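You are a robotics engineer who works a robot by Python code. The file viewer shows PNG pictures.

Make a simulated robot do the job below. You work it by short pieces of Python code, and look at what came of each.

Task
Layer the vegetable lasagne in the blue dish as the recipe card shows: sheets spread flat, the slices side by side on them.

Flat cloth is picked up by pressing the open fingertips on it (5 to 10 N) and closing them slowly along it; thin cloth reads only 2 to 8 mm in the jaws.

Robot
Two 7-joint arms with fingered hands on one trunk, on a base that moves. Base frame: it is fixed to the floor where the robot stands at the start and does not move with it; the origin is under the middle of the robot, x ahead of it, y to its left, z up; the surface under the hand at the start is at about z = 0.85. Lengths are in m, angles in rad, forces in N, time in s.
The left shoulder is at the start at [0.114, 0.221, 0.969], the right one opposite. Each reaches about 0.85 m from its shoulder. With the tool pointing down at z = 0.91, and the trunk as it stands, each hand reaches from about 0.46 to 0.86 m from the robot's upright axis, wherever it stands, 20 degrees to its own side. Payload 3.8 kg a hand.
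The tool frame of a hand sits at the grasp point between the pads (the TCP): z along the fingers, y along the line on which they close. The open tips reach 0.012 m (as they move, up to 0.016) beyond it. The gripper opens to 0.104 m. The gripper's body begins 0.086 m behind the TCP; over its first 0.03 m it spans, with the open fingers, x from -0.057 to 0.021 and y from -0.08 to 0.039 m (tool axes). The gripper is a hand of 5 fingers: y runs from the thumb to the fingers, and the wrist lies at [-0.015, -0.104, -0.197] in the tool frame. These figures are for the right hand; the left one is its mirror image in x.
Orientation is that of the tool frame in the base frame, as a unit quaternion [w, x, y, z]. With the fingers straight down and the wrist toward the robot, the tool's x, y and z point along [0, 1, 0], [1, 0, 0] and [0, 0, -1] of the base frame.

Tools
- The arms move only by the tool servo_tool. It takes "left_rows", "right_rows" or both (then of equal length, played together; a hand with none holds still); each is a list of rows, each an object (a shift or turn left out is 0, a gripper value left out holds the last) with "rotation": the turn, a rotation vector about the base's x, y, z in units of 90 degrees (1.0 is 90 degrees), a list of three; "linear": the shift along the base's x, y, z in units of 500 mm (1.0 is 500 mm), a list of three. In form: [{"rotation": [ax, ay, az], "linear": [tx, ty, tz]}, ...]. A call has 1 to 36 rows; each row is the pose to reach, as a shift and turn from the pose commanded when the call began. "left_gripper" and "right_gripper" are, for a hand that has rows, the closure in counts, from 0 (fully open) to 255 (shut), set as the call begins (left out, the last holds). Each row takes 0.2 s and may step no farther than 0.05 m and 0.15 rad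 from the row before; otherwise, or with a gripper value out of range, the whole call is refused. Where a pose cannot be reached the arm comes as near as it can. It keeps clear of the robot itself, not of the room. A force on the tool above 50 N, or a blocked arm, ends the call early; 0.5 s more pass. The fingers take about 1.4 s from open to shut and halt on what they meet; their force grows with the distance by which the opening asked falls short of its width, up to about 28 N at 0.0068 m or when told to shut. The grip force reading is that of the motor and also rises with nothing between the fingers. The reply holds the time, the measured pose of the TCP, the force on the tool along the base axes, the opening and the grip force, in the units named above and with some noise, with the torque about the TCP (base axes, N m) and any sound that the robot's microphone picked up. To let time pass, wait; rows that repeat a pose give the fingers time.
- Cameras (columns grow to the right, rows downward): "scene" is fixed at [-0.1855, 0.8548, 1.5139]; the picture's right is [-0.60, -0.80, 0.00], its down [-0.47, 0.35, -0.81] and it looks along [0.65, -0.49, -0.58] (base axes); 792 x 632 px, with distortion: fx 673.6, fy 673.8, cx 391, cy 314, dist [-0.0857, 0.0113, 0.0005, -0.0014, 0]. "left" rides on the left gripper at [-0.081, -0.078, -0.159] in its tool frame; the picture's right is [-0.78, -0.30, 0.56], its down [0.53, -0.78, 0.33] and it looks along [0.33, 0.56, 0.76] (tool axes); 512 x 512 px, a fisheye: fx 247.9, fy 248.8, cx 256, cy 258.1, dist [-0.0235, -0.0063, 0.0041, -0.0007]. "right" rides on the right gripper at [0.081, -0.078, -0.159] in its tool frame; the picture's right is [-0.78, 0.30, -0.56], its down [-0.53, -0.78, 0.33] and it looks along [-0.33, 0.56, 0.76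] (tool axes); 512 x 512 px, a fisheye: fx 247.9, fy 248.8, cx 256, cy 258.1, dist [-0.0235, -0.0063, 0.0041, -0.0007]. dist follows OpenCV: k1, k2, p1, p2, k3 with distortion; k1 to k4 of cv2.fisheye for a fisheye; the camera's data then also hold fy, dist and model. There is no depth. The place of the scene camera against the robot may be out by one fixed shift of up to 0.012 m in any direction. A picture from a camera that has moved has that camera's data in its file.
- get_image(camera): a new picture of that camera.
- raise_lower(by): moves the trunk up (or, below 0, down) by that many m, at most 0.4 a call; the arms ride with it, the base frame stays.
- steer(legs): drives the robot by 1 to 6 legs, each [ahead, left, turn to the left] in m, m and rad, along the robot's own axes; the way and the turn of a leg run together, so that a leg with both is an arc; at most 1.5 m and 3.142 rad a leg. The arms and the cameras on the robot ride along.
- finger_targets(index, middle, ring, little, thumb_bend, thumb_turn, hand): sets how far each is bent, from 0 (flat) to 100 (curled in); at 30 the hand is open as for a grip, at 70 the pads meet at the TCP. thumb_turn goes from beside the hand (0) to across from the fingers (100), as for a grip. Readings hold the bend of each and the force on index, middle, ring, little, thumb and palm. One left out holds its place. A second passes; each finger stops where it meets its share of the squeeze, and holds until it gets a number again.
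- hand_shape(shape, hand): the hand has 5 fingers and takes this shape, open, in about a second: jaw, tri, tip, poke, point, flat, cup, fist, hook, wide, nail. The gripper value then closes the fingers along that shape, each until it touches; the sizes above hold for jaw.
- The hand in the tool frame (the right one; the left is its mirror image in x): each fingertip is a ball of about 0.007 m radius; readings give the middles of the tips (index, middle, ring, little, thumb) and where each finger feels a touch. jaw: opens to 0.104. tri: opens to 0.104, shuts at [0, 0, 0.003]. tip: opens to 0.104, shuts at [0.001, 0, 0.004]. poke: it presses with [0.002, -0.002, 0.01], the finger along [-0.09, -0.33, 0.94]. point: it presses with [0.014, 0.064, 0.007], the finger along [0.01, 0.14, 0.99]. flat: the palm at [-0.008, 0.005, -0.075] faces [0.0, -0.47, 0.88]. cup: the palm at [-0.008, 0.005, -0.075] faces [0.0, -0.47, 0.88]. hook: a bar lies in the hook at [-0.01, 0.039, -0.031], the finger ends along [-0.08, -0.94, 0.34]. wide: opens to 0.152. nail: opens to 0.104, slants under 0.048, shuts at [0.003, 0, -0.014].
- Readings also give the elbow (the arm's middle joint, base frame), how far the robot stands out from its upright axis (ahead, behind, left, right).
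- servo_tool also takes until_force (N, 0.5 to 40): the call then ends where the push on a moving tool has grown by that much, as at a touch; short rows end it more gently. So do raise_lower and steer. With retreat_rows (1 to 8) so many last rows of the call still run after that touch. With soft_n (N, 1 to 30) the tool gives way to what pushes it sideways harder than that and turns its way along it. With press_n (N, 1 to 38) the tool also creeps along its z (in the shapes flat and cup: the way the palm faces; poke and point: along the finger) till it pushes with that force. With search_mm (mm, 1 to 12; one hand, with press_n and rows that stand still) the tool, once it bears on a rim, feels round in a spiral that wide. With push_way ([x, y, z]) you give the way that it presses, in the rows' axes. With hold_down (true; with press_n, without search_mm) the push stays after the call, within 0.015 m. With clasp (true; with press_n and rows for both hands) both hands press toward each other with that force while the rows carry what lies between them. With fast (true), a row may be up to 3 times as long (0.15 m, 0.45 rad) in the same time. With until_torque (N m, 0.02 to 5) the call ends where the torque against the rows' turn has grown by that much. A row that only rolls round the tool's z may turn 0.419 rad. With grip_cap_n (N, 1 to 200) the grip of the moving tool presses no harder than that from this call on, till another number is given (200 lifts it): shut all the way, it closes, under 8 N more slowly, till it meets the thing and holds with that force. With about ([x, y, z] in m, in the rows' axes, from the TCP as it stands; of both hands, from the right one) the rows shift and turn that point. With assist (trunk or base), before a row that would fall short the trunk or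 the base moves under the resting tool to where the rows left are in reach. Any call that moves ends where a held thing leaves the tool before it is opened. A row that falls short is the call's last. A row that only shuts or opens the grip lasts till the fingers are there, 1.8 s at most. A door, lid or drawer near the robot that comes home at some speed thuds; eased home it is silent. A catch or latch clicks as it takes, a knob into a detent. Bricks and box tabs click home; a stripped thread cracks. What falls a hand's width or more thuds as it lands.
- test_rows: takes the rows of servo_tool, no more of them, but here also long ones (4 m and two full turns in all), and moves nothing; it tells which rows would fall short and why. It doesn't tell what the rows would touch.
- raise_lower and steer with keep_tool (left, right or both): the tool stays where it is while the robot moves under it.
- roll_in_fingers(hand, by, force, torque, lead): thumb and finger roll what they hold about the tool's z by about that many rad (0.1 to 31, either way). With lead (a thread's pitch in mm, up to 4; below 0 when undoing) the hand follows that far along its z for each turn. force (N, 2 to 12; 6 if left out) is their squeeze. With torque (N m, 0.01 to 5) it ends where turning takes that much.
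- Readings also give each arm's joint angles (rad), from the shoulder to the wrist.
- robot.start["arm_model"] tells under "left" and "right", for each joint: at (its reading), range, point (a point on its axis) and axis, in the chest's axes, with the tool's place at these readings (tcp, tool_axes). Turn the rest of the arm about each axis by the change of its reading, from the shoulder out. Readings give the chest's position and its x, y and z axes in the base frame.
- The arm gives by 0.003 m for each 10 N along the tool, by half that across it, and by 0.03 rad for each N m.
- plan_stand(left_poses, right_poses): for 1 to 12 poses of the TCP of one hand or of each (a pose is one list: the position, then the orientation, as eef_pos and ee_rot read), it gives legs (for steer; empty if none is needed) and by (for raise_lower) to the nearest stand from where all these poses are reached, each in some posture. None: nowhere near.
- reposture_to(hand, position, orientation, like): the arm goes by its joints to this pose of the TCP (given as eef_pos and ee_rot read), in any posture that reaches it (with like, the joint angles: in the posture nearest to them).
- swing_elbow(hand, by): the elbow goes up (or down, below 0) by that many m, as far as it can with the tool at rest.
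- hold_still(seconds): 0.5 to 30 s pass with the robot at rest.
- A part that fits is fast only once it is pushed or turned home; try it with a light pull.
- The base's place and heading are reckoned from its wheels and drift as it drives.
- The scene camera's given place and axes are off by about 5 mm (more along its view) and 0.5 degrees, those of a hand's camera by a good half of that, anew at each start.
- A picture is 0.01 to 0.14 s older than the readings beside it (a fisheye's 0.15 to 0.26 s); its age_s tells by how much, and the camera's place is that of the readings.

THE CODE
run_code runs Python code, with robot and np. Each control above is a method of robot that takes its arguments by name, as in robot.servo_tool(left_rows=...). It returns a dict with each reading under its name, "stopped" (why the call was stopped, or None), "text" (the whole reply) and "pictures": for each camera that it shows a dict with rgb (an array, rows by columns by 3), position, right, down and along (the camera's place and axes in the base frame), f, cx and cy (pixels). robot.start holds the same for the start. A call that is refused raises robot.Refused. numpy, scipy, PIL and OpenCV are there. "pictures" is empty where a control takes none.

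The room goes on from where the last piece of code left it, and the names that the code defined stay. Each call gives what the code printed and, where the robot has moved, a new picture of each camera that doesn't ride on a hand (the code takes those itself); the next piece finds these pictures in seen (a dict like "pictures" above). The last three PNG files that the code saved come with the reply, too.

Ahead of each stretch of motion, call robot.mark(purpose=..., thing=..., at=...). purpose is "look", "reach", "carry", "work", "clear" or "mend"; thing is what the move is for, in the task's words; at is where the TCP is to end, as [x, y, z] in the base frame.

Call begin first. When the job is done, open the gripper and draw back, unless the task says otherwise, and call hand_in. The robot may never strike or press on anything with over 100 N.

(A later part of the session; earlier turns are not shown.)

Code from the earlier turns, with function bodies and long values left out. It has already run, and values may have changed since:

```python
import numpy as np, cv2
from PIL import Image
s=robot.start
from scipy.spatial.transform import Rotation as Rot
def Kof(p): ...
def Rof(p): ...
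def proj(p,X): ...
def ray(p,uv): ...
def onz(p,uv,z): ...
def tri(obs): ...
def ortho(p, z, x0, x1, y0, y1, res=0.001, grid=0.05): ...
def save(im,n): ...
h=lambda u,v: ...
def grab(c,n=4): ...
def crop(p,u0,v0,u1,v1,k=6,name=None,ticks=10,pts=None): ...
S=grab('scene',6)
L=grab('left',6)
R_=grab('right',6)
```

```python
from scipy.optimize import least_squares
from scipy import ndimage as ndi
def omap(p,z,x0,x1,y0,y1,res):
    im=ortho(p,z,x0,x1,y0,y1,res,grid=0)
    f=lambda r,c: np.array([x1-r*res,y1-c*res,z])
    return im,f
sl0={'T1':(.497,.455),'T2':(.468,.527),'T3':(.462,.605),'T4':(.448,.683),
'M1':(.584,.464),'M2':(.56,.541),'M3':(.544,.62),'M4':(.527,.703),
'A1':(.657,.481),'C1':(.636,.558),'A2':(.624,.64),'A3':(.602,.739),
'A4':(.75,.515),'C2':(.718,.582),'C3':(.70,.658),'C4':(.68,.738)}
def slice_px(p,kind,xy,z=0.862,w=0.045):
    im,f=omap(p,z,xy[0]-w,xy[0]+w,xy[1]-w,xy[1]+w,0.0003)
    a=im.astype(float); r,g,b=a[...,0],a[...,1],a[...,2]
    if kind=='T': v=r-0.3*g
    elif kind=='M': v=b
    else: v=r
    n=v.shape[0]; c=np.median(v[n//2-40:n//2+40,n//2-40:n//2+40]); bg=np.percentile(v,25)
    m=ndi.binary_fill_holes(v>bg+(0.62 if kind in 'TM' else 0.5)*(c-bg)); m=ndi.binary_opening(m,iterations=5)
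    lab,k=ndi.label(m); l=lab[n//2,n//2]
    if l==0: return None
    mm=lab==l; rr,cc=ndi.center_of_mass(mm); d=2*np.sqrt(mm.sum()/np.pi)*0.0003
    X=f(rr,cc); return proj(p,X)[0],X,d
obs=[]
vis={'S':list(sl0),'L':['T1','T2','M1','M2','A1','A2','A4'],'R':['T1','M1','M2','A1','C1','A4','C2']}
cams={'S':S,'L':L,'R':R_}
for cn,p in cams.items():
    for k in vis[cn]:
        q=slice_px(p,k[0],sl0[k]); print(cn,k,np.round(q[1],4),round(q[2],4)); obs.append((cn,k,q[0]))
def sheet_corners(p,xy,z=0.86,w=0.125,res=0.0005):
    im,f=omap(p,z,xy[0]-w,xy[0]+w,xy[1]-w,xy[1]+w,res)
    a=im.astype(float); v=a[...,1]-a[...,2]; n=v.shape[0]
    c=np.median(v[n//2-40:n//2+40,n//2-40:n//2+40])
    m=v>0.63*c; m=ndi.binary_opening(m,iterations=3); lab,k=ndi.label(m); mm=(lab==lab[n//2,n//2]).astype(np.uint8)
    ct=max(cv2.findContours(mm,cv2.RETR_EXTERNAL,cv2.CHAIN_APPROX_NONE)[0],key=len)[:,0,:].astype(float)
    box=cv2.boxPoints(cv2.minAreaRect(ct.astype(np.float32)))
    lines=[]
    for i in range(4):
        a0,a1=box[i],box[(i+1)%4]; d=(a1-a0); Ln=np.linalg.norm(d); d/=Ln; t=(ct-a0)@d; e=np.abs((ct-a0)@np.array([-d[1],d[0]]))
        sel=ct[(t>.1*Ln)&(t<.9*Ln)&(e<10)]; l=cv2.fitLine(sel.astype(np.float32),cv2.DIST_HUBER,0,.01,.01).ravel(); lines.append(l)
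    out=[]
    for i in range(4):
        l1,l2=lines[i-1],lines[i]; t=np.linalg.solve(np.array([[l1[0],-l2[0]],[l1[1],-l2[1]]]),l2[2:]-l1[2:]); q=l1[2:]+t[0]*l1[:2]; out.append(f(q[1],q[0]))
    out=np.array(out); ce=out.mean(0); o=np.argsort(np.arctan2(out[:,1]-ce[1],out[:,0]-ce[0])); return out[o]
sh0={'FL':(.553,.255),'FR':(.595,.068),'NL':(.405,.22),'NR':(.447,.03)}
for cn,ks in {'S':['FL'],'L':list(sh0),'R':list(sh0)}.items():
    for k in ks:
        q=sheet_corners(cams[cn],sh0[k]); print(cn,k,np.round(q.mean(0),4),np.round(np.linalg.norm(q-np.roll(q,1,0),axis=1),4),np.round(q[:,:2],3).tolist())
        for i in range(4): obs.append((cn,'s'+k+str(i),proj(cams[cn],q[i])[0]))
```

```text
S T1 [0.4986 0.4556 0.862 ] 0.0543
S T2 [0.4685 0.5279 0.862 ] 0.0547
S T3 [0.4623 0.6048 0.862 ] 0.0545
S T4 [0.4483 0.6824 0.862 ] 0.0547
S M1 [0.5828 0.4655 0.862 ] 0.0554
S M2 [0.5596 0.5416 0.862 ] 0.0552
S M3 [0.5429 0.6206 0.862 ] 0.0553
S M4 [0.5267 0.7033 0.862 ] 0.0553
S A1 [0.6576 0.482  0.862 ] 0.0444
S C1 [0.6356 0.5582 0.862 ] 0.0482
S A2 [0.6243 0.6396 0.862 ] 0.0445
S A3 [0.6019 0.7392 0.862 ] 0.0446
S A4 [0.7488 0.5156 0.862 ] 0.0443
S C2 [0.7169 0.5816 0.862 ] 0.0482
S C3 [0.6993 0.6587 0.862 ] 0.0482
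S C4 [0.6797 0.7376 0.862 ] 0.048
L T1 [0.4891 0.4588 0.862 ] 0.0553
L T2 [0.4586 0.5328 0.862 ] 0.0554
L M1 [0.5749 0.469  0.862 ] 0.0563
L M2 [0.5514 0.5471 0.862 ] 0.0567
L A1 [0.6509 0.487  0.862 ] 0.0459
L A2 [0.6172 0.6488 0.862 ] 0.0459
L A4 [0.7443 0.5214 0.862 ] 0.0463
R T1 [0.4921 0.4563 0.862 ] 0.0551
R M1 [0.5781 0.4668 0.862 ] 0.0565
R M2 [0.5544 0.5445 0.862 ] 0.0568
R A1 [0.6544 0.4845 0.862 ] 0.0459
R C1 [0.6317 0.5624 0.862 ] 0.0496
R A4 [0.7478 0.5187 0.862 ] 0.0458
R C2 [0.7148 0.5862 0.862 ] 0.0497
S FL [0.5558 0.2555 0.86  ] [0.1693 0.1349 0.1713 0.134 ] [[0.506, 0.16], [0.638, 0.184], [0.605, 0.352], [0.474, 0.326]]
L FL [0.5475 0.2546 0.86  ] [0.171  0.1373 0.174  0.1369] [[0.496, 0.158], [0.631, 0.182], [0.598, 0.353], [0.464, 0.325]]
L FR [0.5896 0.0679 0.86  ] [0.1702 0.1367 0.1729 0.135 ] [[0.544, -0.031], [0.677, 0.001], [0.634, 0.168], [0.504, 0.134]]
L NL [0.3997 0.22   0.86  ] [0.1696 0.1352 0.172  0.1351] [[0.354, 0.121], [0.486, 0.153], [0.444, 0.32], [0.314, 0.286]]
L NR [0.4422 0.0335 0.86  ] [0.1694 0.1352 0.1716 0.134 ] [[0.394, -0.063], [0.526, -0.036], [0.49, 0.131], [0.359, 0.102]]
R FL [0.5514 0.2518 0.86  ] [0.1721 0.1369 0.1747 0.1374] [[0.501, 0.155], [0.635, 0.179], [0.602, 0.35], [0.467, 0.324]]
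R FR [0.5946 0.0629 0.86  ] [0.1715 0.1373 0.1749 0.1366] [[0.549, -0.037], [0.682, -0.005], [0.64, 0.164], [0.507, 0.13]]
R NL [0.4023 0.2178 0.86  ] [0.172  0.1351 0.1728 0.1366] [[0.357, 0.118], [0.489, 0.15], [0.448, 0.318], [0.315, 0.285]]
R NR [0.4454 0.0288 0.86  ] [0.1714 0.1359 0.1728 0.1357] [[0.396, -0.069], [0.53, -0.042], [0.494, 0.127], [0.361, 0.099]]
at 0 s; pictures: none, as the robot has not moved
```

```python
def qR(q): return Rot.from_quat([q[1],q[2],q[3],q[0]]).as_matrix()
def Rq(M): q=Rot.from_matrix(M).as_quat(); return [q[3],q[0],q[1],q[2]]
def tips(r,hd): return np.array(r[hd+'_eef_pos'])+np.array(r[hd+'_fingertips'])@qR(r[hd+'_ee_rot']).T
tl=tips(s,'left');tr=tips(s,'right')
print(proj(S,tl),proj(S,tr)); print(proj(L,tl),proj(L,tr)); print(proj(R_,tr))
a=crop(S,365,130,505,240,8,pts=proj(S,tl));b=crop(S,525,55,615,165,8,pts=proj(S,tr))
save(np.hstack([a,b]),'a.png')
a=crop(L,190,210,320,410,5,pts=proj(L,tl));b=crop(R_,200,210,340,410,5,pts=proj(R_,tr))
save(np.hstack([a,b]),'b.png')
```

```text
[[422.54662136 175.86155182]
 [411.03583553 179.37123177]
 [399.49420329 179.77203824]
 [390.83884707 168.72032238]
 [487.32816635 213.87946022]] [[531.79282284 113.52036403]
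 [538.96721695 112.12581294]
 [546.58114425 107.26224639]
 [555.11210613  94.79812215]
 [592.2974291  133.8780722 ]]
[[247.58595855 243.41461434]
 [233.62511233 253.18564126]
 [218.2217484  260.60188915]
 [193.68983381 265.6594524 ]
 [287.4948663  374.89135469]] [[413.14449201  59.42894854]
 [419.90919854  56.73415975]
 [425.7192882   51.15556336]
 [429.61770906  39.28618943]
 [480.90860049  91.06374892]]
[[264.27616039 245.25324985]
 [277.66856508 255.62250323]
 [294.27005837 263.65224541]
 [318.07450752 267.44596237]
 [225.81909514 373.74607069]]
at 0 s; pictures: a.png, b.png
```

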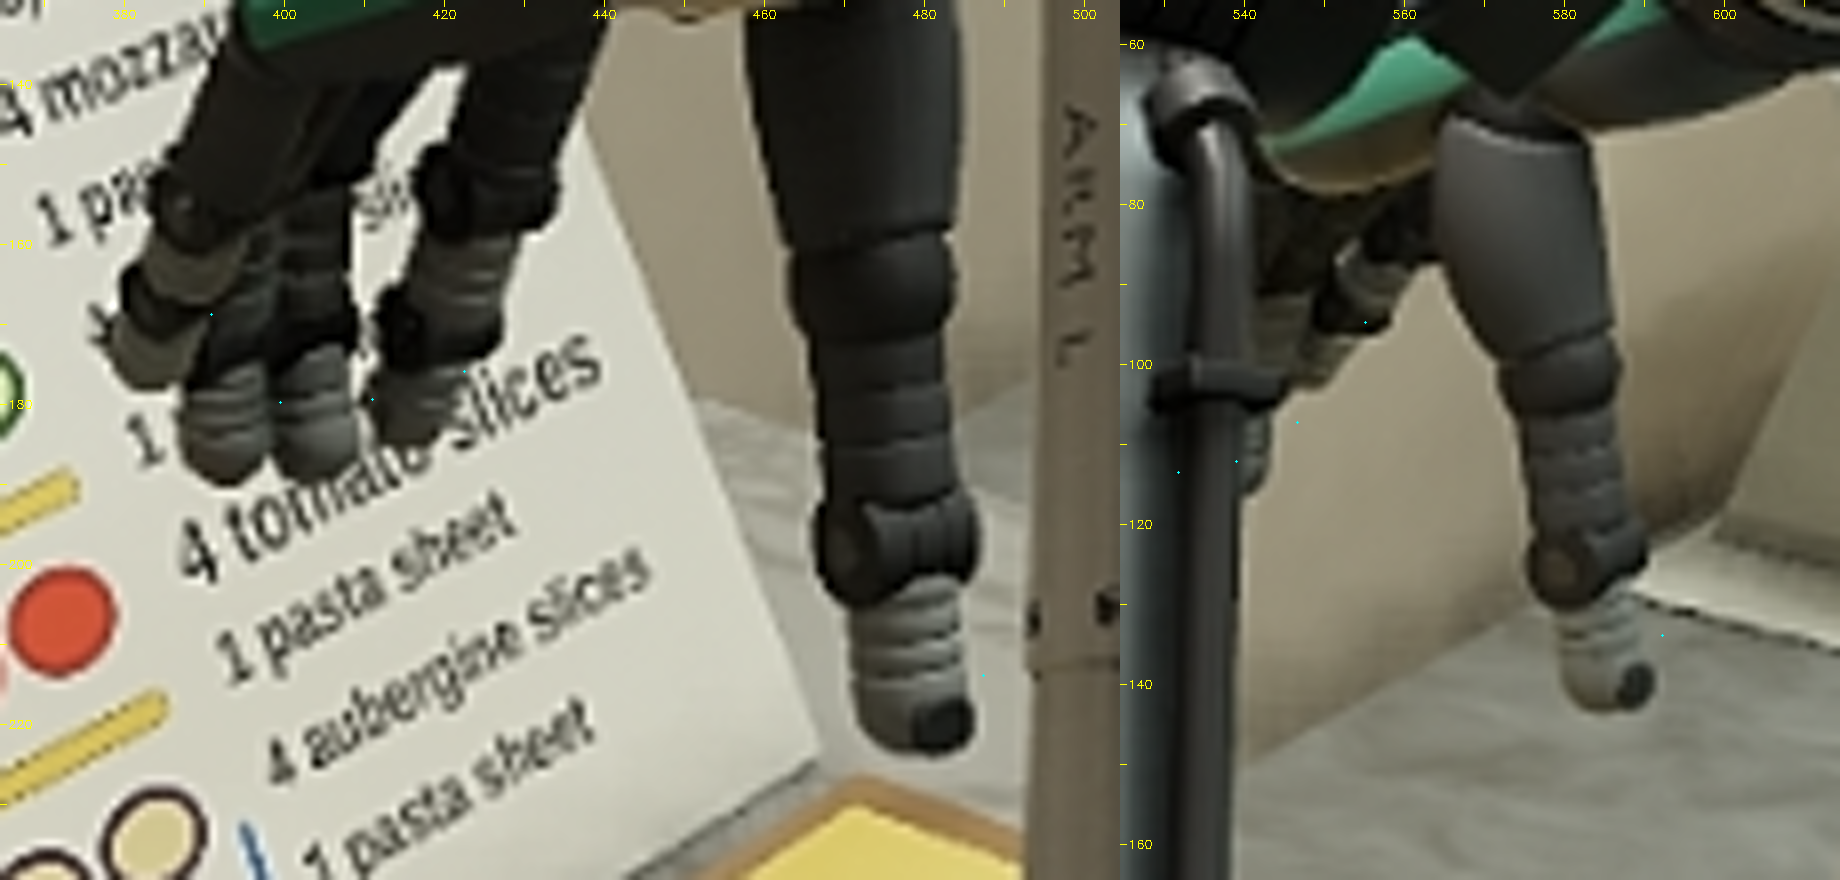

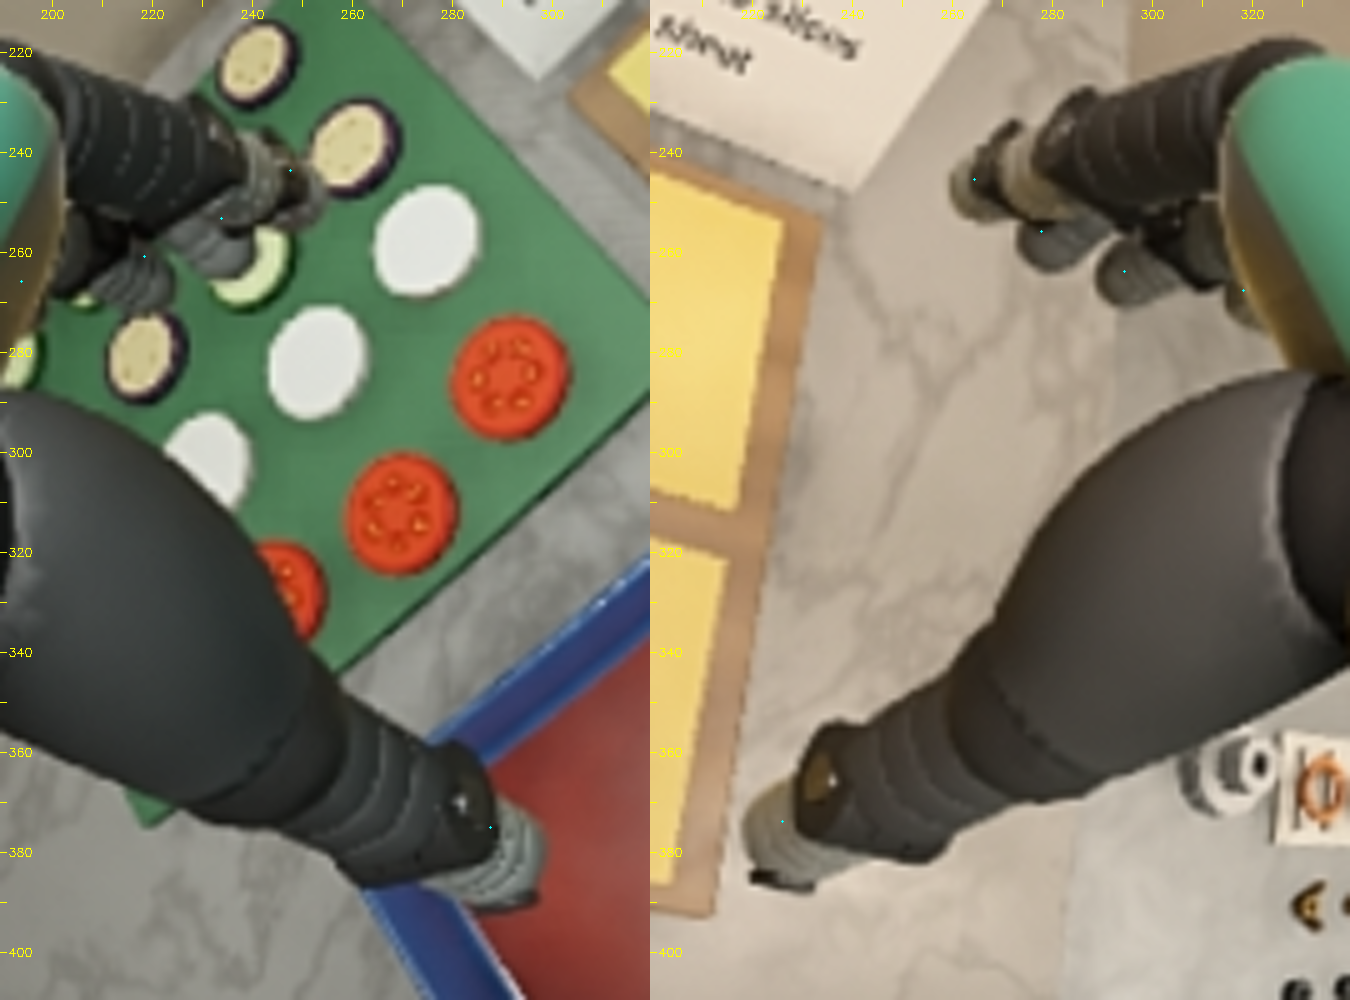

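```python
def corr(p,d):
    q=dict(p); M=Rof(p); U,_,Vt=np.linalg.svd(M); M=U@Vt
    q['position']=np.array(p['position'])+d[:3]@M
    M2=Rot.from_rotvec(d[3:6]).as_matrix()@M
    q['right'],q['down'],q['along']=M2; return q
extra=[('S','cTL',h(505,293)),('L','cTL',h(414,280)),('R','cTL',h(268,91)),('S','cTR',h(830,174)),('L','cTR',h(656,80)),('R','cTR',h(632,285)),
('S','cBL',(325.3,312)),('L','cBL',(297,225.5)),('S','cblue',(340,289)),('L','cblue',(305,207.3)),('R','cblue',h(193,355))]
fix=[('S',tl[4],(478.5,216.5),1),('S',tl[0],(415.5,180.5),1),('S',tl[1],(404,184.5),1),('S',tl[2],(392.5,184.5),1),('S',tl[3],(383.5,173),1),('S',tr[4],(585.3,137.8),1),
('L',tl[0],(248.5,248),2),('L',tl[1],(234,258),2),('L',tl[2],(217.5,265.5),2),('L',tl[4],(288,380),2),
('R',tr[0],(266,247),2),('R',tr[1],(279.5,257.5),2),('R',tr[2],(295.5,264.5),2),('R',tr[4],(227.5,377),2)]
allobs=obs+extra
names=sorted({o[1] for o in allobs})
X0=[]
for n in names:
    oo=[(cams[c],uv) for c,k,uv in allobs if k==n]
    X0.append(tri(oo)[0] if len(oo)>1 else onz(oo[0][0],oo[0][1],0.862)[0])
def resid(x):
    D={c:x[6*i:6*i+6] for i,c in enumerate('SLR')}; P={c:corr(cams[c],D[c]) for c in D}
    zs,zp=x[18:20]; X=x[20:].reshape(-1,3); r=[]
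    for c,k,uv in allobs: r+=list((proj(P[c],X[names.index(k)])[0]-uv)/(0.8 if k[0]=='c' else 0.35))
    for c,Xf,uv,sg in fix: r+=list((proj(P[c],Xf)[0]-uv)/sg)
    for i,n in enumerate(names):
        if n[0] in 'TMAC': r.append((X[i,2]-zs)/0.0005)
        if n[0]=='s': r.append((X[i,2]-zp)/0.0003)
    r+=list(D['S'][:3]/0.008)+list(D['S'][3:]/0.007)
    for c in 'LR': r+=list(D[c][:3]/0.003)+list(D[c][3:]/0.006)
    return np.array(r)
sol=least_squares(resid,np.r_[np.zeros(18),.862,.86,np.ravel(X0)],x_scale=0.001)
x=sol.x; print(np.sqrt(np.mean(sol.fun**2)),x[:18].reshape(3,6).round(4),x[18:20])
cov=np.linalg.inv(sol.jac.T@sol.jac); print('sd z',np.sqrt(np.diag(cov))[18:20])
CAL={'scene':x[0:6],'left':x[6:12],'right':x[12:18]}
PT={n:x[20:].reshape(-1,3)[i] for i,n in enumerate(names)}
for n in names: print(n,PT[n].round(4))
Sc,Lc,Rc=corr(S,CAL['scene']),corr(L,CAL['left']),corr(R_,CAL['right'])
```

```text
0.3139713667776015 [[ 0.0093 -0.0016 -0.0084 -0.0023  0.0015 -0.0002]
 [-0.0014 -0.0026  0.002  -0.0059 -0.0053  0.0035]
 [-0.0009 -0.0012  0.0009  0.0005  0.0021  0.0005]] [0.87065923 0.86760708]
sd z [0.00210105 0.00205528]
A1 [0.6489 0.479  0.8707]
A2 [0.615  0.6365 0.8708]
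A3 [0.5928 0.7359 0.8707]
A4 [0.7404 0.5125 0.8707]
C1 [0.6267 0.555  0.8707]
C2 [0.7081 0.5784 0.8707]
C3 [0.6906 0.6554 0.8707]
C4 [0.6708 0.7343 0.8707]
M1 [0.5744 0.462  0.8706]
M2 [0.551  0.5382 0.8706]
M3 [0.5339 0.6173 0.8707]
M4 [0.5175 0.6999 0.8707]
T1 [0.4901 0.4521 0.8705]
T2 [0.4597 0.5245 0.8706]
T3 [0.4531 0.6015 0.8707]
T4 [0.439  0.679  0.8707]
cBL [0.628  0.3799 0.8521]
cTL [0.771  0.4123 1.1132]
cTR [0.8649 0.0033 1.1128]
cblue [0.6461 0.3369 0.8724]
sFL0 [0.4985 0.1555 0.8676]
sFL1 [0.6314 0.1797 0.8676]
sFL2 [0.5984 0.3481 0.8676]
sFL3 [0.4663 0.3217 0.8676]
sFR0 [ 0.5459 -0.0322  0.8676]
sFR1 [ 0.6772 -0.001   0.8676]
sFR2 [0.635  0.1654 0.8676]
sFR3 [0.5055 0.1315 0.8676]
sNL0 [0.358  0.1199 0.8676]
sNL1 [0.4874 0.1512 0.8676]
sNL2 [0.4469 0.3161 0.8676]
sNL3 [0.3173 0.2831 0.8677]
sNR0 [ 0.3967 -0.0637  0.8676]
sNR1 [ 0.5276 -0.0371  0.8676]
sNR2 [0.4922 0.129  0.8676]
sNR3 [0.3623 0.1011 0.8676]
at 0 s; pictures: none, as the robot has not moved
```

```python
# generic rotated ortho map about a centre; picture up = direction ang, picture left = ang+90
def rortho(p,c,z,ang,wu,wv,res=0.0004,grid=0.02,lab=True):
    eu=np.array([np.cos(ang),np.sin(ang)]); ev=np.array([-eu[1],eu[0]])
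    us=np.arange(wu,-wu,-res); vs=np.arange(wv,-wv,-res); UU,VV=np.meshgrid(us,vs,indexing='ij')
    XY=np.array(c[:2])+UU.reshape(-1,1)*eu+VV.reshape(-1,1)*ev
    uv=proj(p,np.c_[XY,np.full(len(XY),z)]).astype(np.float32)
    im=np.ascontiguousarray(cv2.remap(p['rgb'],uv[:,0].reshape(UU.shape),uv[:,1].reshape(UU.shape),cv2.INTER_CUBIC))
    if grid:
        ov=im.copy()
        for g in np.arange(-20,21)*grid:
            r=int(round((wu-g)/res)); cc=int(round((wv-g)/res)); col=(255,255,255) if abs(g)<1e-6 else (0,255,255)
            cv2.line(ov,(0,r),(im.shape[1],r),col,1); cv2.line(ov,(cc,0),(cc,im.shape[0]),col,1)
        im=cv2.addWeighted(ov,.3,im,.7,0)
        if lab:
          for g in np.arange(-20,21)*grid:
            r=int(round((wu-g)/res)); cc=int(round((wv-g)/res))
            cv2.putText(im,'%d'%round(g*1000),(2,r-2),0,0.35,(0,0,0),1); cv2.putText(im,'%d'%round(g*1000),(cc+2,10),0,0.35,(0,0,0),1)
    return im
ang=np.radians(13)
dc=np.array([0.277,0.476])
ims=[np.hstack([rortho(p,dc,z,ang,0.11,0.13) for p in (Sc,Lc)]) for z in (0.905,0.862)]
save(np.vstack(ims),'a.png')
print(tri([(Sc,(411.5,365)),(Lc,(333,311))]),tri([(Sc,(411.5,396.3)),(Lc,(338.5,321.7))]))
for k in sh0:
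    q=np.array([PT['s'+k+str(i)] for i in range(4)]); e=(q[1]-q[0])+(q[2]-q[3]); e2=(q[2]-q[1])+(q[3]-q[0])
    print(k,q.mean(0).round(4),np.degrees(np.arctan2(e[1],e[0])).round(1),(np.degrees(np.arctan2(e2[1],e2[0]))-90).round(1),np.linalg.norm(e)/2,np.linalg.norm(e2)/2)
print('table edge',onz(Sc,[(437,555),(520,463),(378,631)],0.851),onz(Lc,[h(600,920),h(860,718),h(432,966)],0.851),onz(Rc,[h(60,790),h(555,872)],0.851))
```

```text
(array([0.38115064, 0.38702513, 0.90299789]), array([0.0006, 0.0006])) (array([0.36899609, 0.39518346, 0.85599858]), array([0.0003, 0.0003]))
FL [0.5486 0.2512 0.8676] 10.8 11.0 0.13488013027183454 0.17043026644298287
FR [0.5909 0.066  0.8676] 14.0 14.0 0.1343868180003048 0.17014812484207073
NL [0.4024 0.2176 0.8676] 13.9 13.9 0.1333448010819959 0.16899164066490063
NR [0.4447 0.0323 0.8676] 11.8 11.9 0.13324668990834362 0.1690935698090138
table edge [[0.14342269 0.53362834 0.851     ]
 [0.18556715 0.3571119  0.851     ]
 [0.10870421 0.64199785 0.851     ]] [[0.11522772 0.58790761 0.851     ]
 [0.2108905  0.26641437 0.851     ]
 [0.07065036 0.8654611  0.851     ]] [[ 0.21539116  0.22574902  0.851     ]
 [ 0.33619002 -0.29067758  0.851     ]]
at 0 s; pictures: a.png
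```

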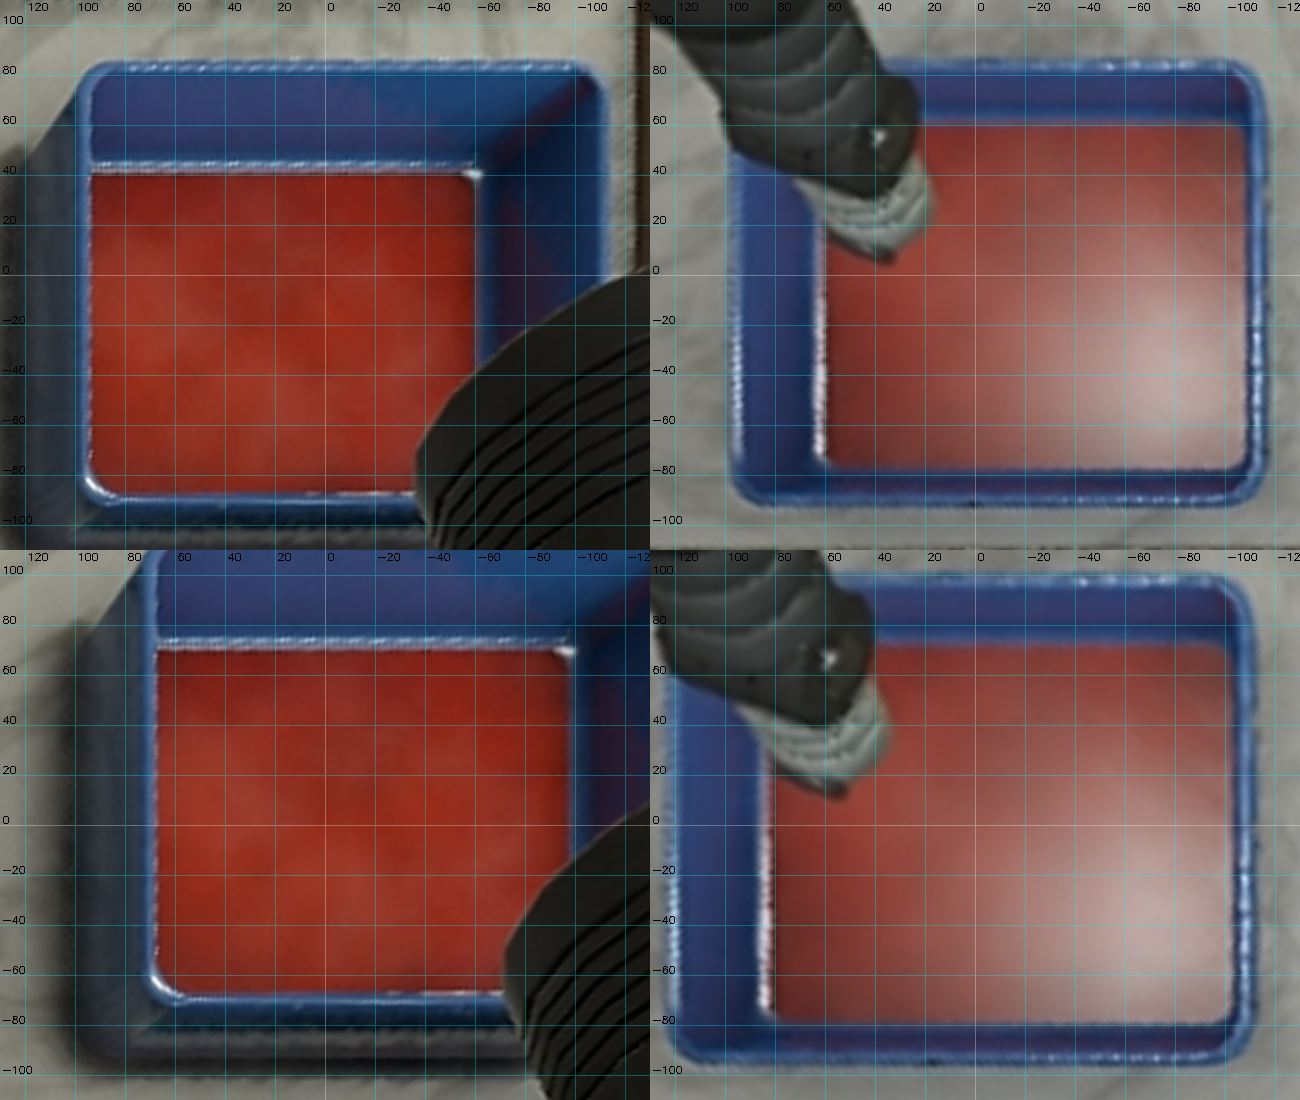

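```python
ang=np.radians(13.2); eu=np.array([np.cos(ang),np.sin(ang),0]); ev=np.array([-eu[1],eu[0],0])
DC=np.array([0.2755,0.4669,0.857])
def Rdown(psi_deg):
    a=np.radians(psi_deg); y=np.array([np.cos(a),np.sin(a),0]); z=np.array([0,0,-1.]); return np.c_[np.cross(y,z),y,z]
def pose(p,psi): return [float(v) for v in list(p)+Rq(Rdown(psi))]
SH={k:np.array([PT['s'+k+str(i)] for i in range(4)]).mean(0) for k in sh0}
def ps(**kw):
    try:
        r=robot.plan_stand(**kw); return r['text']
    except Exception as e: return 'ERR '+str(e)
far=[pose(PT[k],45) for k in ['C4','A4','A3','T1']]
print('far',ps(left_poses=far))
for psi in [-77,-47,-32,13,58,73,103]:
    d=[pose(DC+a*eu*.033+b*ev*.04+[0,0,.012],psi) for a in(1,-1) for b in (1,-1)]
    print(psi,'dish only',ps(left_poses=d)); print('   with far',ps(left_poses=d+far))
for psi in [13,103,-77]:
    print(psi,'sheets L',ps(left_poses=[pose(v+[0,0,.01],psi) for v in SH.values()]+[pose(DC+[0,0,.012],psi)]))
    print(psi,'sheets R',ps(right_poses=[pose(v+[0,0,.01],psi) for v in SH.values()]+[pose(DC+[0,0,.012],psi)]))
```

```text
far legs: [[0.075, 0.15, 0.0]]
by: 0.1
-77 dish only legs: []
by: 0.0
   with far legs: [[0.075, 0.075, 0.0]]
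by: 0.1
-47 dish only legs: []
by: 0.0
   with far legs: [[0.075, 0.075, 0.0], [0.0, 0.0, -0.524]]
by: 0.2
-32 dish only legs: []
by: 0.0
   with far legs: [[0.075, 0.075, 0.0], [0.0, 0.0, -0.524]]
by: 0.2
13 dish only legs: [[0.0, -0.075, 0.0]]
by: 0.0
   with far legs: None
by: None
58 dish only legs: [[-0.075, -0.075, 0.0]]
by: 0.0
   with far legs: [[-0.075, 0.45, 0.0], [0.0, 0.0, -1.047]]
by: 0.3
73 dish only legs: [[-0.075, -0.075, 0.0]]
by: 0.0
   with far legs: [[0.0, 0.45, 0.0], [0.0, 0.0, -0.262]]
by: 0.1
103 dish only legs: [[-0.075, 0.0, 0.0]]
by: 0.0
   with far legs: [[0.0, 0.45, 0.0], [0.0, 0.0, -0.262]]
by: 0.1
13 sheets L legs: [[-0.075, 0.0, 0.0]]
by: 0.0
13 sheets R legs: [[-0.075, 0.225, 0.0]]
by: 0.0
103 sheets L legs: [[0.075, -0.075, 0.0]]
by: 0.1
103 sheets R legs: [[0.075, 0.15, 0.0]]
by: 0.1
-77 sheets L legs: []
by: 0.0
-77 sheets R legs: [[0.0, 0.3, 0.0], [0.0, 0.0, 0.262]]
by: 0.0
at 0 s; pictures: scene
```

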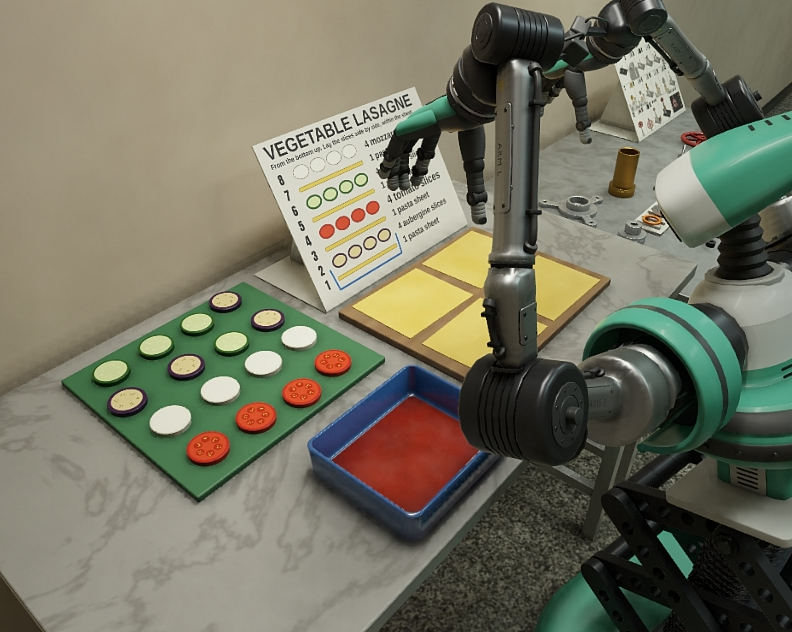

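```python
AM=s['arm_model']
def rodr(a,t):
    K=np.array([[0,-a[2],a[1]],[a[2],0,-a[0]],[-a[1],a[0],0]]); return np.eye(3)+np.sin(t)*K+(1-np.cos(t))*K@K
class Arm:
    def __init__(s_,hd):
        m=AM[hd]; s_.q0=np.array(m['at']); s_.lim=np.array(m['range']); s_.P=np.array(m['point']); s_.A=np.array(m['axis']); s_.A/=np.linalg.norm(s_.A,axis=1,keepdims=True)
        s_.t=np.array(m['tcp']); s_.R=np.array(m['tool_axes']).T
    def fk(s_,q):
        M=np.eye(3); t=np.zeros(3); pts=[]; ax=[]
        for i in range(7):
            pts.append(M@s_.P[i]+t); ax.append(M@s_.A[i])
            Ri=rodr(s_.A[i],q[i]-s_.q0[i]); t=t+M@(s_.P[i]-Ri@s_.P[i]); M=M@Ri
        return M@s_.t+t,M@s_.R,np.array(pts),np.array(ax)
    def ik(s_,p,M,q,it=60,center=0.15):
        q=np.array(q,float); mid=s_.lim.mean(1); hw=(s_.lim[:,1]-s_.lim[:,0])/2
        for k in range(it):
            t,Rr,pts,ax=s_.fk(q); e=np.r_[p-t,0.3*Rot.from_matrix(M@Rr.T).as_rotvec()]
            J=np.r_[np.cross(ax,t-pts).T,0.3*ax.T]
            Ji=J.T@np.linalg.inv(J@J.T+1e-4*np.eye(6))
            zz=(q-mid)/hw; g=-center*zz**7*(k<it-10)
            dq=Ji@e+(np.eye(7)-Ji@J)@g; dq*=min(1,0.3/max(1e-9,np.abs(dq).max())); q=np.clip(q+dq,s_.lim[:,0],s_.lim[:,1])
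        t,Rr,pts,ax=s_.fk(q); err=np.linalg.norm(np.r_[p-t,0.3*Rot.from_matrix(M@Rr.T).as_rotvec()])
        return q,err,np.minimum(q-s_.lim[:,0],s_.lim[:,1]-q).min(),pts
ARM={'left':Arm('left'),'right':Arm('right')}
def chest(bx,by,hdg,z=0.983,tilt=21.65):
    Rz=rodr([0,0,1],np.radians(hdg)); T=rodr([0,1,0],np.radians(tilt))
    return np.array([bx,by,0])+Rz@np.array([0.21*np.sin(np.radians(tilt)),0,z]),Rz@T
def solve(hd,ch,p,psi,q0=None,it=60):
    c,Rc_=ch; A=ARM[hd]
    q,err,mg,pts=A.ik(Rc_.T@(np.array(p)-c),Rc_.T@Rdown(psi),A.q0 if q0 is None else q0,it)
    return q,err,mg,pts@Rc_.T+c
import time
t0=time.time()
def table(hd,ch,targets,psis):
    for n,p in targets.items():
        row=[]
        for psi in psis:
            q,err,mg,pts=solve(hd,ch,p,psi,it=40)
            row.append('%4.2f/%4.2f'%(mg,pts[3,2]) if err<0.002 else '   --%3d '%(err*1000))
        print('%5s'%n,' '.join(row))
tg={'dNR':DC-eu*.033-ev*.04+[0,0,.012],'dFL':DC+eu*.033+ev*.04+[0,0,.012],'T1':PT['T1'],'T4':PT['T4'],'A4':PT['A4'],'C4':PT['C4'],'A3':PT['A3'],'sNL':SH['NL'],'sFR':SH['FR'],'sNR':SH['NR']}
psis=[-77,-47,-32,-10,13,35,58,73,103]
for ch,nm in [(chest(0,0,0),'now'),(chest(0.05,0.075,0,1.083),'+.05,.075,up.1')]:
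    print(nm,psis); table('left',ch,tg,psis)
print(time.time()-t0)
```

```text
now [-77, -47, -32, -10, 13, 35, 58, 73, 103]
  dNR 0.08/0.90 0.22/0.87 0.14/0.86 0.02/0.84    -- 49     -- 97     --125     --120     --171 
  dFL 0.01/0.92 0.19/0.89 0.25/0.87 0.32/0.85 0.22/0.84 0.10/0.85 0.04/0.88 0.04/0.91    -- 54 
   T1 0.43/1.02 0.41/0.92 0.43/0.89 0.44/0.88 0.40/0.88 0.31/0.91 0.20/0.97 0.45/1.11 0.30/1.14
   T4    -- 41  0.26/1.02 0.32/0.97 0.34/0.91 0.37/0.88 0.36/0.87 0.29/0.87 0.22/0.89 0.09/0.96
   A4    --114     -- 67     -- 40     --  2  0.23/1.05 0.19/1.06 0.07/1.05    -- 52     --116 
   C4    --198     --162     --139     --104     -- 71     -- 51     -- 46     -- 53     -- 86 
   A3    --153     --117     -- 88     -- 58     -- 18  0.50/1.04 0.46/1.05 0.38/1.05    -- 24 
  sNL 0.23/0.95 0.04/0.90    -- 19     -- 60     -- 76     -- 48  0.01/1.17 0.11/1.18 0.03/1.18
  sFR 0.14/1.06 0.17/1.09 0.15/1.10 0.09/1.10    --  4     -- 61     --122     --153     --204 
  sNR 0.29/1.10 0.20/1.13 0.16/1.14 0.10/1.14    -- 13     -- 66     --110     --129     --132 
+.05,.075,up.1 [-77, -47, -32, -10, 13, 35, 58, 73, 103]
  dNR    -- 10     -- 54     -- 86     --147     --176     --197     --254     --298     --345 
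  dFL 0.20/0.98 0.23/0.94 0.14/0.92 0.01/0.90    -- 62     --134     --199     --198     --109 
   T1 0.39/0.97 0.41/0.92 0.30/0.91 0.16/0.89 0.05/0.91 0.02/0.96 0.06/1.03 0.05/1.05 0.32/1.22
   T4 0.12/1.03 0.28/0.98 0.34/0.95 0.41/0.91 0.43/0.89 0.40/0.88 0.30/0.89 0.20/0.91 0.02/0.99
   A4    -- 29  0.15/1.10 0.30/1.11 0.45/1.14 0.39/1.16 0.32/1.17 0.23/1.16 0.16/1.15    -- 20 
   C4    --105     -- 75     -- 45  0.25/1.06 0.78/1.00 0.78/0.99 0.64/0.99 0.52/0.99 0.18/1.11
   A3    -- 66     -- 24  0.41/1.03 0.59/0.98 0.65/0.95 0.64/0.95 0.55/0.97 0.45/0.99 0.20/1.00
  sNL    -- 31     --132     --189     --249     --214     --107     -- 29     -- 14     -- 80 
  sFR 0.04/1.14 0.04/1.15 0.01/1.15    -- 30     -- 92     --154     --206     --227     --230 
  sNR 0.06/1.17 0.00/1.17    -- 26     -- 88     --155     --203     --228     --200     --199 
3.7925140857696533
at 0 s; pictures: none, as the robot has not moved
```

```python
def rodv(a,t):
    a=np.asarray(a,float); t=np.asarray(t,float)
    return Rot.from_rotvec((a*t[...,None]).reshape(-1,3)).as_matrix().reshape(t.shape+(3,3))
def angab(a,p,q):
    return np.arctan2((np.cross(p,q)*a).sum(-1),(p*q).sum(-1)-(p*a).sum(-1)*(q*a).sum(-1))
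def dav(M,a1,a2,a3,sg):
    c=(M@a3)@a1; A_=a1@a3-(a1@a2)*(a2@a3); B_=a1@np.cross(a2,a3); c=c-(a1@a2)*(a2@a3)
    t2=np.arctan2(B_,A_)+sg*np.arccos(np.clip(c/np.hypot(A_,B_),-1,1))
    R2=rodv(a2,t2); t1=angab(a1,R2@a3,M@a3)
    t3=-angab(a3,np.swapaxes(R2,-1,-2)@a1,np.swapaxes(M,-1,-2)@a1)
    return t1,t2,t3
PHI=np.radians(np.arange(-180,180,5.))
def aik(hd,ch,p,M):
    """all swivel solutions: q (n,7), margin, elbow, wrist (world)"""
    A=ARM[hd]; c,Rc_=ch; p=Rc_.T@(np.array(p)-c); M=Rc_.T@M
    Sx=A.P[1]; W0=A.P[5]; Rt=M@A.R.T; W=p+Rt@(W0-A.t); d=np.linalg.norm(W-Sx)
    qs=np.linspace(0.25,A.lim[3,1]+0.3,60); 
    if not hasattr(A,'dd'): A.dd=np.linalg.norm(A.P[3]+rodv(A.A[3],qs-A.q0[3])@(W0-A.P[3])-Sx,axis=1)
    if d>A.dd[0] or d<A.dd[-1]: return None
    q4=np.interp(-d,-A.dd,qs); R4=rodr(A.A[3],q4-A.q0[3]); W1=A.P[3]+R4@(W0-A.P[3])
    a=(W1-Sx)/np.linalg.norm(W1-Sx); b=(W-Sx)/d; n=np.cross(a,b); R0=rodr(n/np.linalg.norm(n),np.arctan2(np.linalg.norm(n),a@b))
    Rs=rodv(b,PHI)@R0; Rw=np.swapaxes(Rs@R4,1,2)@Rt
    E=(Sx+Rs@(A.P[3]-Sx))@Rc_.T+c; Q=[];EE=[]
    mid=A.lim.mean(1)
    for s1 in (1,-1):
        sh=dav(Rs,*A.A[:3],s1)
        for s2 in (1,-1):
            wr=dav(Rw,*A.A[4:],s2); q=np.stack(list(sh)+[np.full(len(PHI),q4-A.q0[3])]+list(wr),1)+A.q0
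            Q.append((q-mid+np.pi)%(2*np.pi)-np.pi+mid); EE.append(E)
    Q=np.vstack(Q); EE=np.vstack(EE); mg=np.minimum(Q-A.lim[:,0],A.lim[:,1]-Q).min(1)
    return Q,mg,EE,Rc_@W+c
ch0=(np.array(s['chest position']),np.array(s['chest axes']).T)
o=aik('left',ch0,s['left_eef_pos'],qR(s['left_ee_rot'])); i=np.argmin(np.abs(o[0]-np.array(s['left_joint angles'])).sum(1)); print(o[0][i].round(2),o[2][i],ARM['left'].dd[[0,5,10,-8,-1]])
for z in [0.65,0.7,0.75,0.8,0.85]: print(z,onz(Sc,[(667,493),(791,567),(712,452),(716,470),(760,495)],z).round(3).tolist())
crop(S,520,280,792,632,3,'a.png',ticks=20)
a=crop(L,380,260,512,512,4,ticks=20); b=crop(R_,20,380,300,512,4,'c.png',ticks=20); save(a,'b.png')
```

```text
[ 0.7   1.94  0.84  1.66  2.   -2.    0.39] [0.0932741  0.48580796 1.09387972] [0.62244154 0.61680645 0.6039272  0.25139149 0.16362666]
0.65 [[0.105, 0.062, 0.65], [-0.1, 0.032, 0.65], [0.11, -0.08, 0.65], [0.082, -0.048, 0.65], [0.004, -0.058, 0.65]]
0.7 [[0.087, 0.108, 0.7], [-0.105, 0.079, 0.7], [0.092, -0.026, 0.7], [0.066, 0.004, 0.7], [-0.007, -0.006, 0.7]]
0.75 [[0.07, 0.153, 0.75], [-0.111, 0.126, 0.75], [0.075, 0.027, 0.75], [0.05, 0.055, 0.75], [-0.019, 0.046, 0.75]]
0.8 [[0.053, 0.198, 0.8], [-0.116, 0.173, 0.8], [0.057, 0.081, 0.8], [0.034, 0.107, 0.8], [-0.03, 0.098, 0.8]]
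0.85 [[0.036, 0.243, 0.85], [-0.122, 0.22, 0.85], [0.04, 0.134, 0.85], [0.018, 0.159, 0.85], [-0.042, 0.151, 0.85]]
at 0 s; pictures: a.png, c.png, b.png
```

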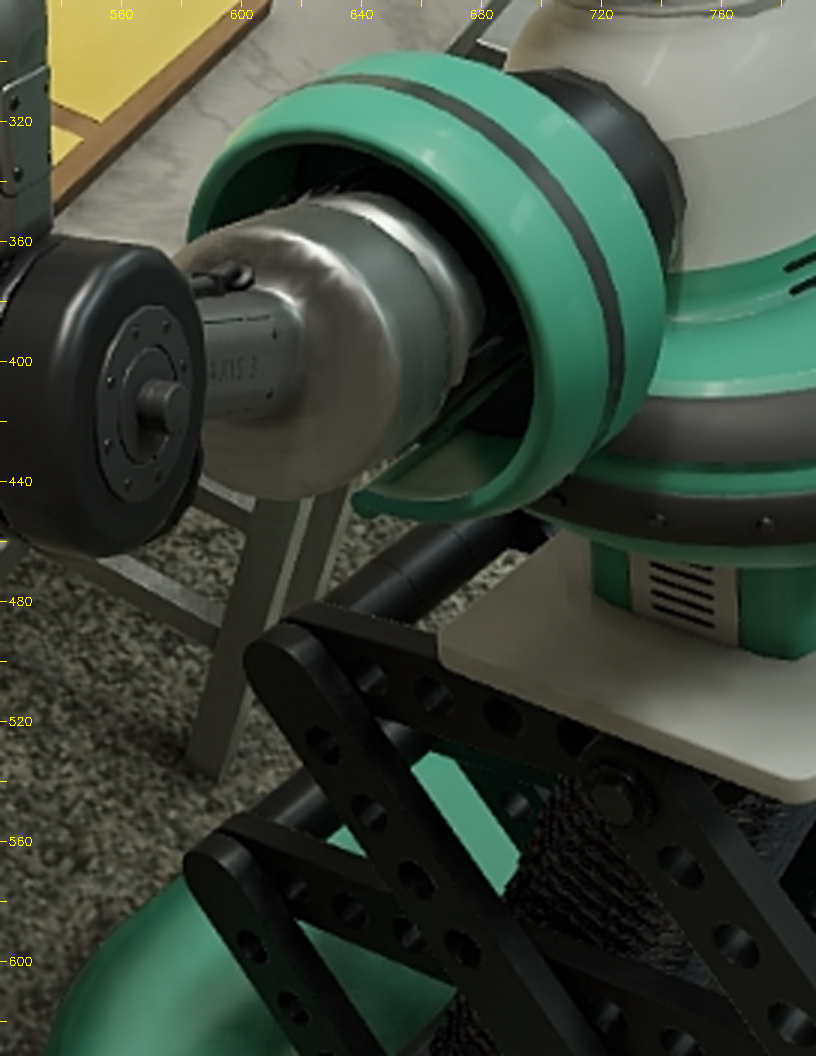

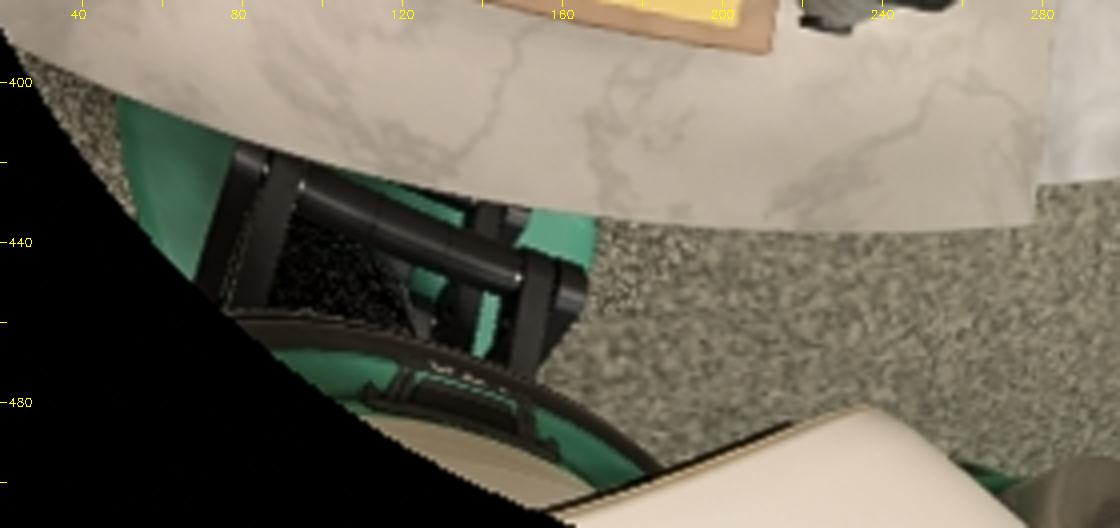

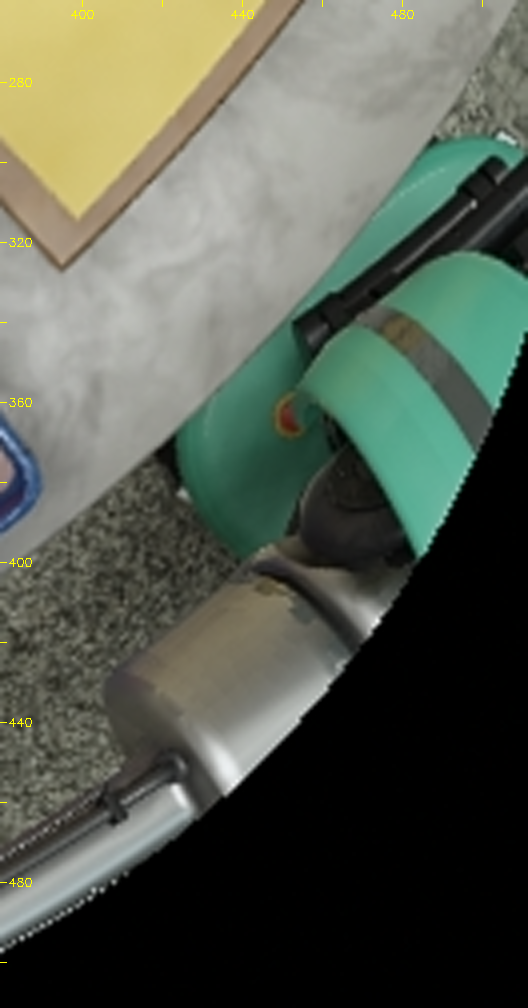

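```python
def best(hd,ch,p,psi,zmin=0.97):
    o=aik(hd,ch,p,Rdown(psi))
    if o is None: return -1,None,None
    Q,mg,E,W=o; ok=(E[:,2]>zmin)
    if not ok.any(): return -1,None,None
    m=np.where(ok,mg,-9); i=np.argmax(m); return m[i],Q[i],E[i]
psis=[-107,-92,-77,-62,-47,-32,-17,-2,13,28,43,58,73,88,103]
tg={'dNR':DC-eu*.033-ev*.04+[0,0,.012],'dNL':DC-eu*.033+ev*.04+[0,0,.012],'dFR':DC+eu*.033-ev*.04+[0,0,.012],'dC':DC+[0,0,.012],'dCup':DC+[0,0,.14],'T1':PT['T1'],'T4':PT['T4'],'A4':PT['A4'],'C4':PT['C4'],'A3':PT['A3'],'sNL':SH['NL'],'sFL':SH['FL'],'sFR':SH['FR'],'sNR':SH['NR']}
def table(hd,ch,tg=tg,psis=psis):
    print('      '+' '.join('%4d'%p for p in psis))
    for n,p in tg.items():
        print('%5s'%n,' '.join(('%4.2f'%m if m>0 else '   .') for m in [best(hd,ch,p,psi)[0] for psi in psis]))
print(onz(Rc,[(110,462),(130,468)],0.87),onz(Rc,[(120,436)],0.62))
t0=time.time()
for nm,ch in [('now',chest(0,0,0)),('up.1 upright .075,.075',chest(.075,.075,0,1.09,0)),('up.2 upright .075,.075,-30',chest(.075,.075,-30,1.19,0))]:
    print(nm); table('left',ch)
print(time.time()-t0)
```

```text
[[0.17847817 0.04980442 0.87      ]
 [0.181874   0.01233194 0.87      ]] [[0.16107695 0.00555922 0.62      ]]
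now
      -107  -92  -77  -62  -47  -32  -17   -2   13   28   43   58   73   88  103
  dNR 0.25 0.25 0.24 0.20 0.21 0.14 0.06    .    .    .    .    .    .    .    .
  dNL 0.23 0.21 0.22 0.18 0.20 0.20 0.23 0.22 0.13 0.04    .    .    .    .    .
  dFR 0.34 0.39 0.41 0.38 0.27 0.24 0.17 0.08    .    .    .    .    .    . 0.02
   dC 0.27 0.30 0.31 0.25 0.20 0.22 0.23 0.13 0.04    .    .    .    .    .    .
 dCup 0.03 0.11 0.18 0.24 0.27 0.31 0.26 0.23 0.21 0.23 0.19 0.16 0.16 0.13 0.07
   T1 0.30 0.42 0.56 0.68 0.74 0.71 0.60 0.50 0.42 0.38 0.37 0.39 0.45 0.37 0.30
   T4    .    .    .    . 0.34 0.60 0.71 0.75 0.71 0.68 0.70 0.69 0.65 0.57 0.51
   A4    .    .    .    .    .    .    . 0.46 0.69 0.77 0.75 0.64 0.29    .    .
   C4    .    .    .    .    .    .    .    .    .    .    .    .    .    .    .
   A3    .    .    .    .    .    .    .    .    . 0.38 0.59 0.63 0.54    .    .
  sNL 0.40 0.32 0.23 0.13 0.04    .    .    .    .    .    . 0.02 0.11 0.15 0.12
  sFL 0.48 0.58 0.70 0.70 0.59 0.49 0.41 0.36 0.34 0.36 0.40 0.28 0.24 0.19 0.17
  sFR 0.65 0.75 0.85 0.81 0.71 0.64 0.61 0.61 0.53 0.46 0.40 0.36 0.31 0.24 0.16
  sNR 0.56 0.46 0.35 0.26 0.20 0.16 0.15 0.18 0.23 0.32 0.29 0.26 0.22 0.18 0.20
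up.1 upright .075,.075
      -107  -92  -77  -62  -47  -32  -17   -2   13   28   43   58   73   88  103
  dNR 0.13 0.10 0.05    .    .    .    .    .    .    .    .    .    .    .    .
  dNL 0.34 0.32 0.28 0.23 0.16 0.09    .    .    .    .    .    .    .    .    .
  dFR 0.34 0.29 0.23 0.15 0.06    .    .    .    .    .    .    .    .    .    .
   dC 0.32 0.29 0.24 0.18 0.10 0.01    .    .    .    .    .    .    .    .    .
 dCup 0.32 0.32 0.30 0.24 0.16 0.08    .    .    .    .    .    .    .    .    .
   T1 0.46 0.62 0.80 0.68 0.57 0.45 0.35 0.27 0.21 0.19 0.20 0.24 0.32 0.41 0.35
   T4 0.12 0.28 0.47 0.64 0.77 0.75 0.66 0.65 0.60 0.56 0.58 0.56 0.58 0.63 0.58
   A4    .    .    .    .    . 0.47 0.79 0.96 1.04 0.95 0.85 0.72 0.62 0.40    .
   C4    .    .    .    .    .    .    .    .    . 0.57 0.66 0.63 0.45    .    .
   A3    .    .    .    .    .    . 0.40 0.79 0.98 1.08 1.01 0.89 0.74 0.65 0.63
  sNL 0.31 0.21 0.11 0.01    .    .    .    .    .    .    . 0.08 0.18 0.28 0.34
  sFL 0.74 0.83 0.70 0.58 0.48 0.39 0.33 0.30 0.31 0.35 0.42 0.40 0.35 0.32 0.30
  sFR 0.81 0.90 0.96 0.84 0.75 0.69 0.68 0.70 0.65 0.55 0.48 0.39 0.30 0.22 0.14
  sNR 0.62 0.51 0.40 0.32 0.27 0.25 0.26 0.31 0.39 0.45 0.39 0.32 0.27 0.25 0.22
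up.2 upright .075,.075,-30
      -107  -92  -77  -62  -47  -32  -17   -2   13   28   43   58   73   88  103
  dNR 0.20 0.21 0.20 0.18 0.14 0.09 0.03    .    .    .    .    .    .    .    .
  dNL 0.46 0.48 0.48 0.46 0.42 0.37 0.30 0.22 0.13 0.05    .    .    .    .    .
  dFR 0.34 0.32 0.30 0.25 0.20 0.13 0.05    .    .    .    .    .    .    .    .
   dC 0.38 0.39 0.38 0.34 0.30 0.24 0.16 0.08    .    .    .    .    .    .    .
 dCup 0.30 0.30 0.29 0.26 0.21 0.14 0.06    .    .    .    .    .    .    .    .
   T1 0.52 0.55 0.60 0.59 0.49 0.39 0.29 0.20 0.12 0.07 0.05 0.06 0.10 0.17 0.26
   T4 0.33 0.39 0.47 0.53 0.61 0.64 0.61 0.66 0.77 0.71 0.63 0.58 0.57 0.59 0.65
   A4    .    .    . 0.37 0.78 0.89 0.85 0.87 0.84 0.81 0.85 0.91 0.71 0.64 0.67
   C4    .    .    .    .    .    .    .    . 0.66 0.85 0.92 0.97 0.92 0.80 0.55
   A3    .    .    .    .    .    . 0.49 0.75 0.75 0.77 0.79 0.86 0.91 0.93 0.92
  sNL 0.06    .    .    .    .    .    .    .    .    .    .    .    .    . 0.05
  sFL 0.60 0.51 0.41 0.31 0.22 0.13 0.07 0.03 0.02 0.05 0.10 0.18 0.27 0.36 0.31
  sFR 0.76 0.64 0.53 0.44 0.36 0.31 0.30 0.32 0.37 0.42 0.39 0.34 0.34 0.32 0.30
  sNR 0.26 0.16 0.08 0.01    .    .    . 0.04 0.12 0.20 0.30 0.35 0.36 0.35 0.36
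1.7048389911651611
at 0 s; pictures: none, as the robot has not moved
```

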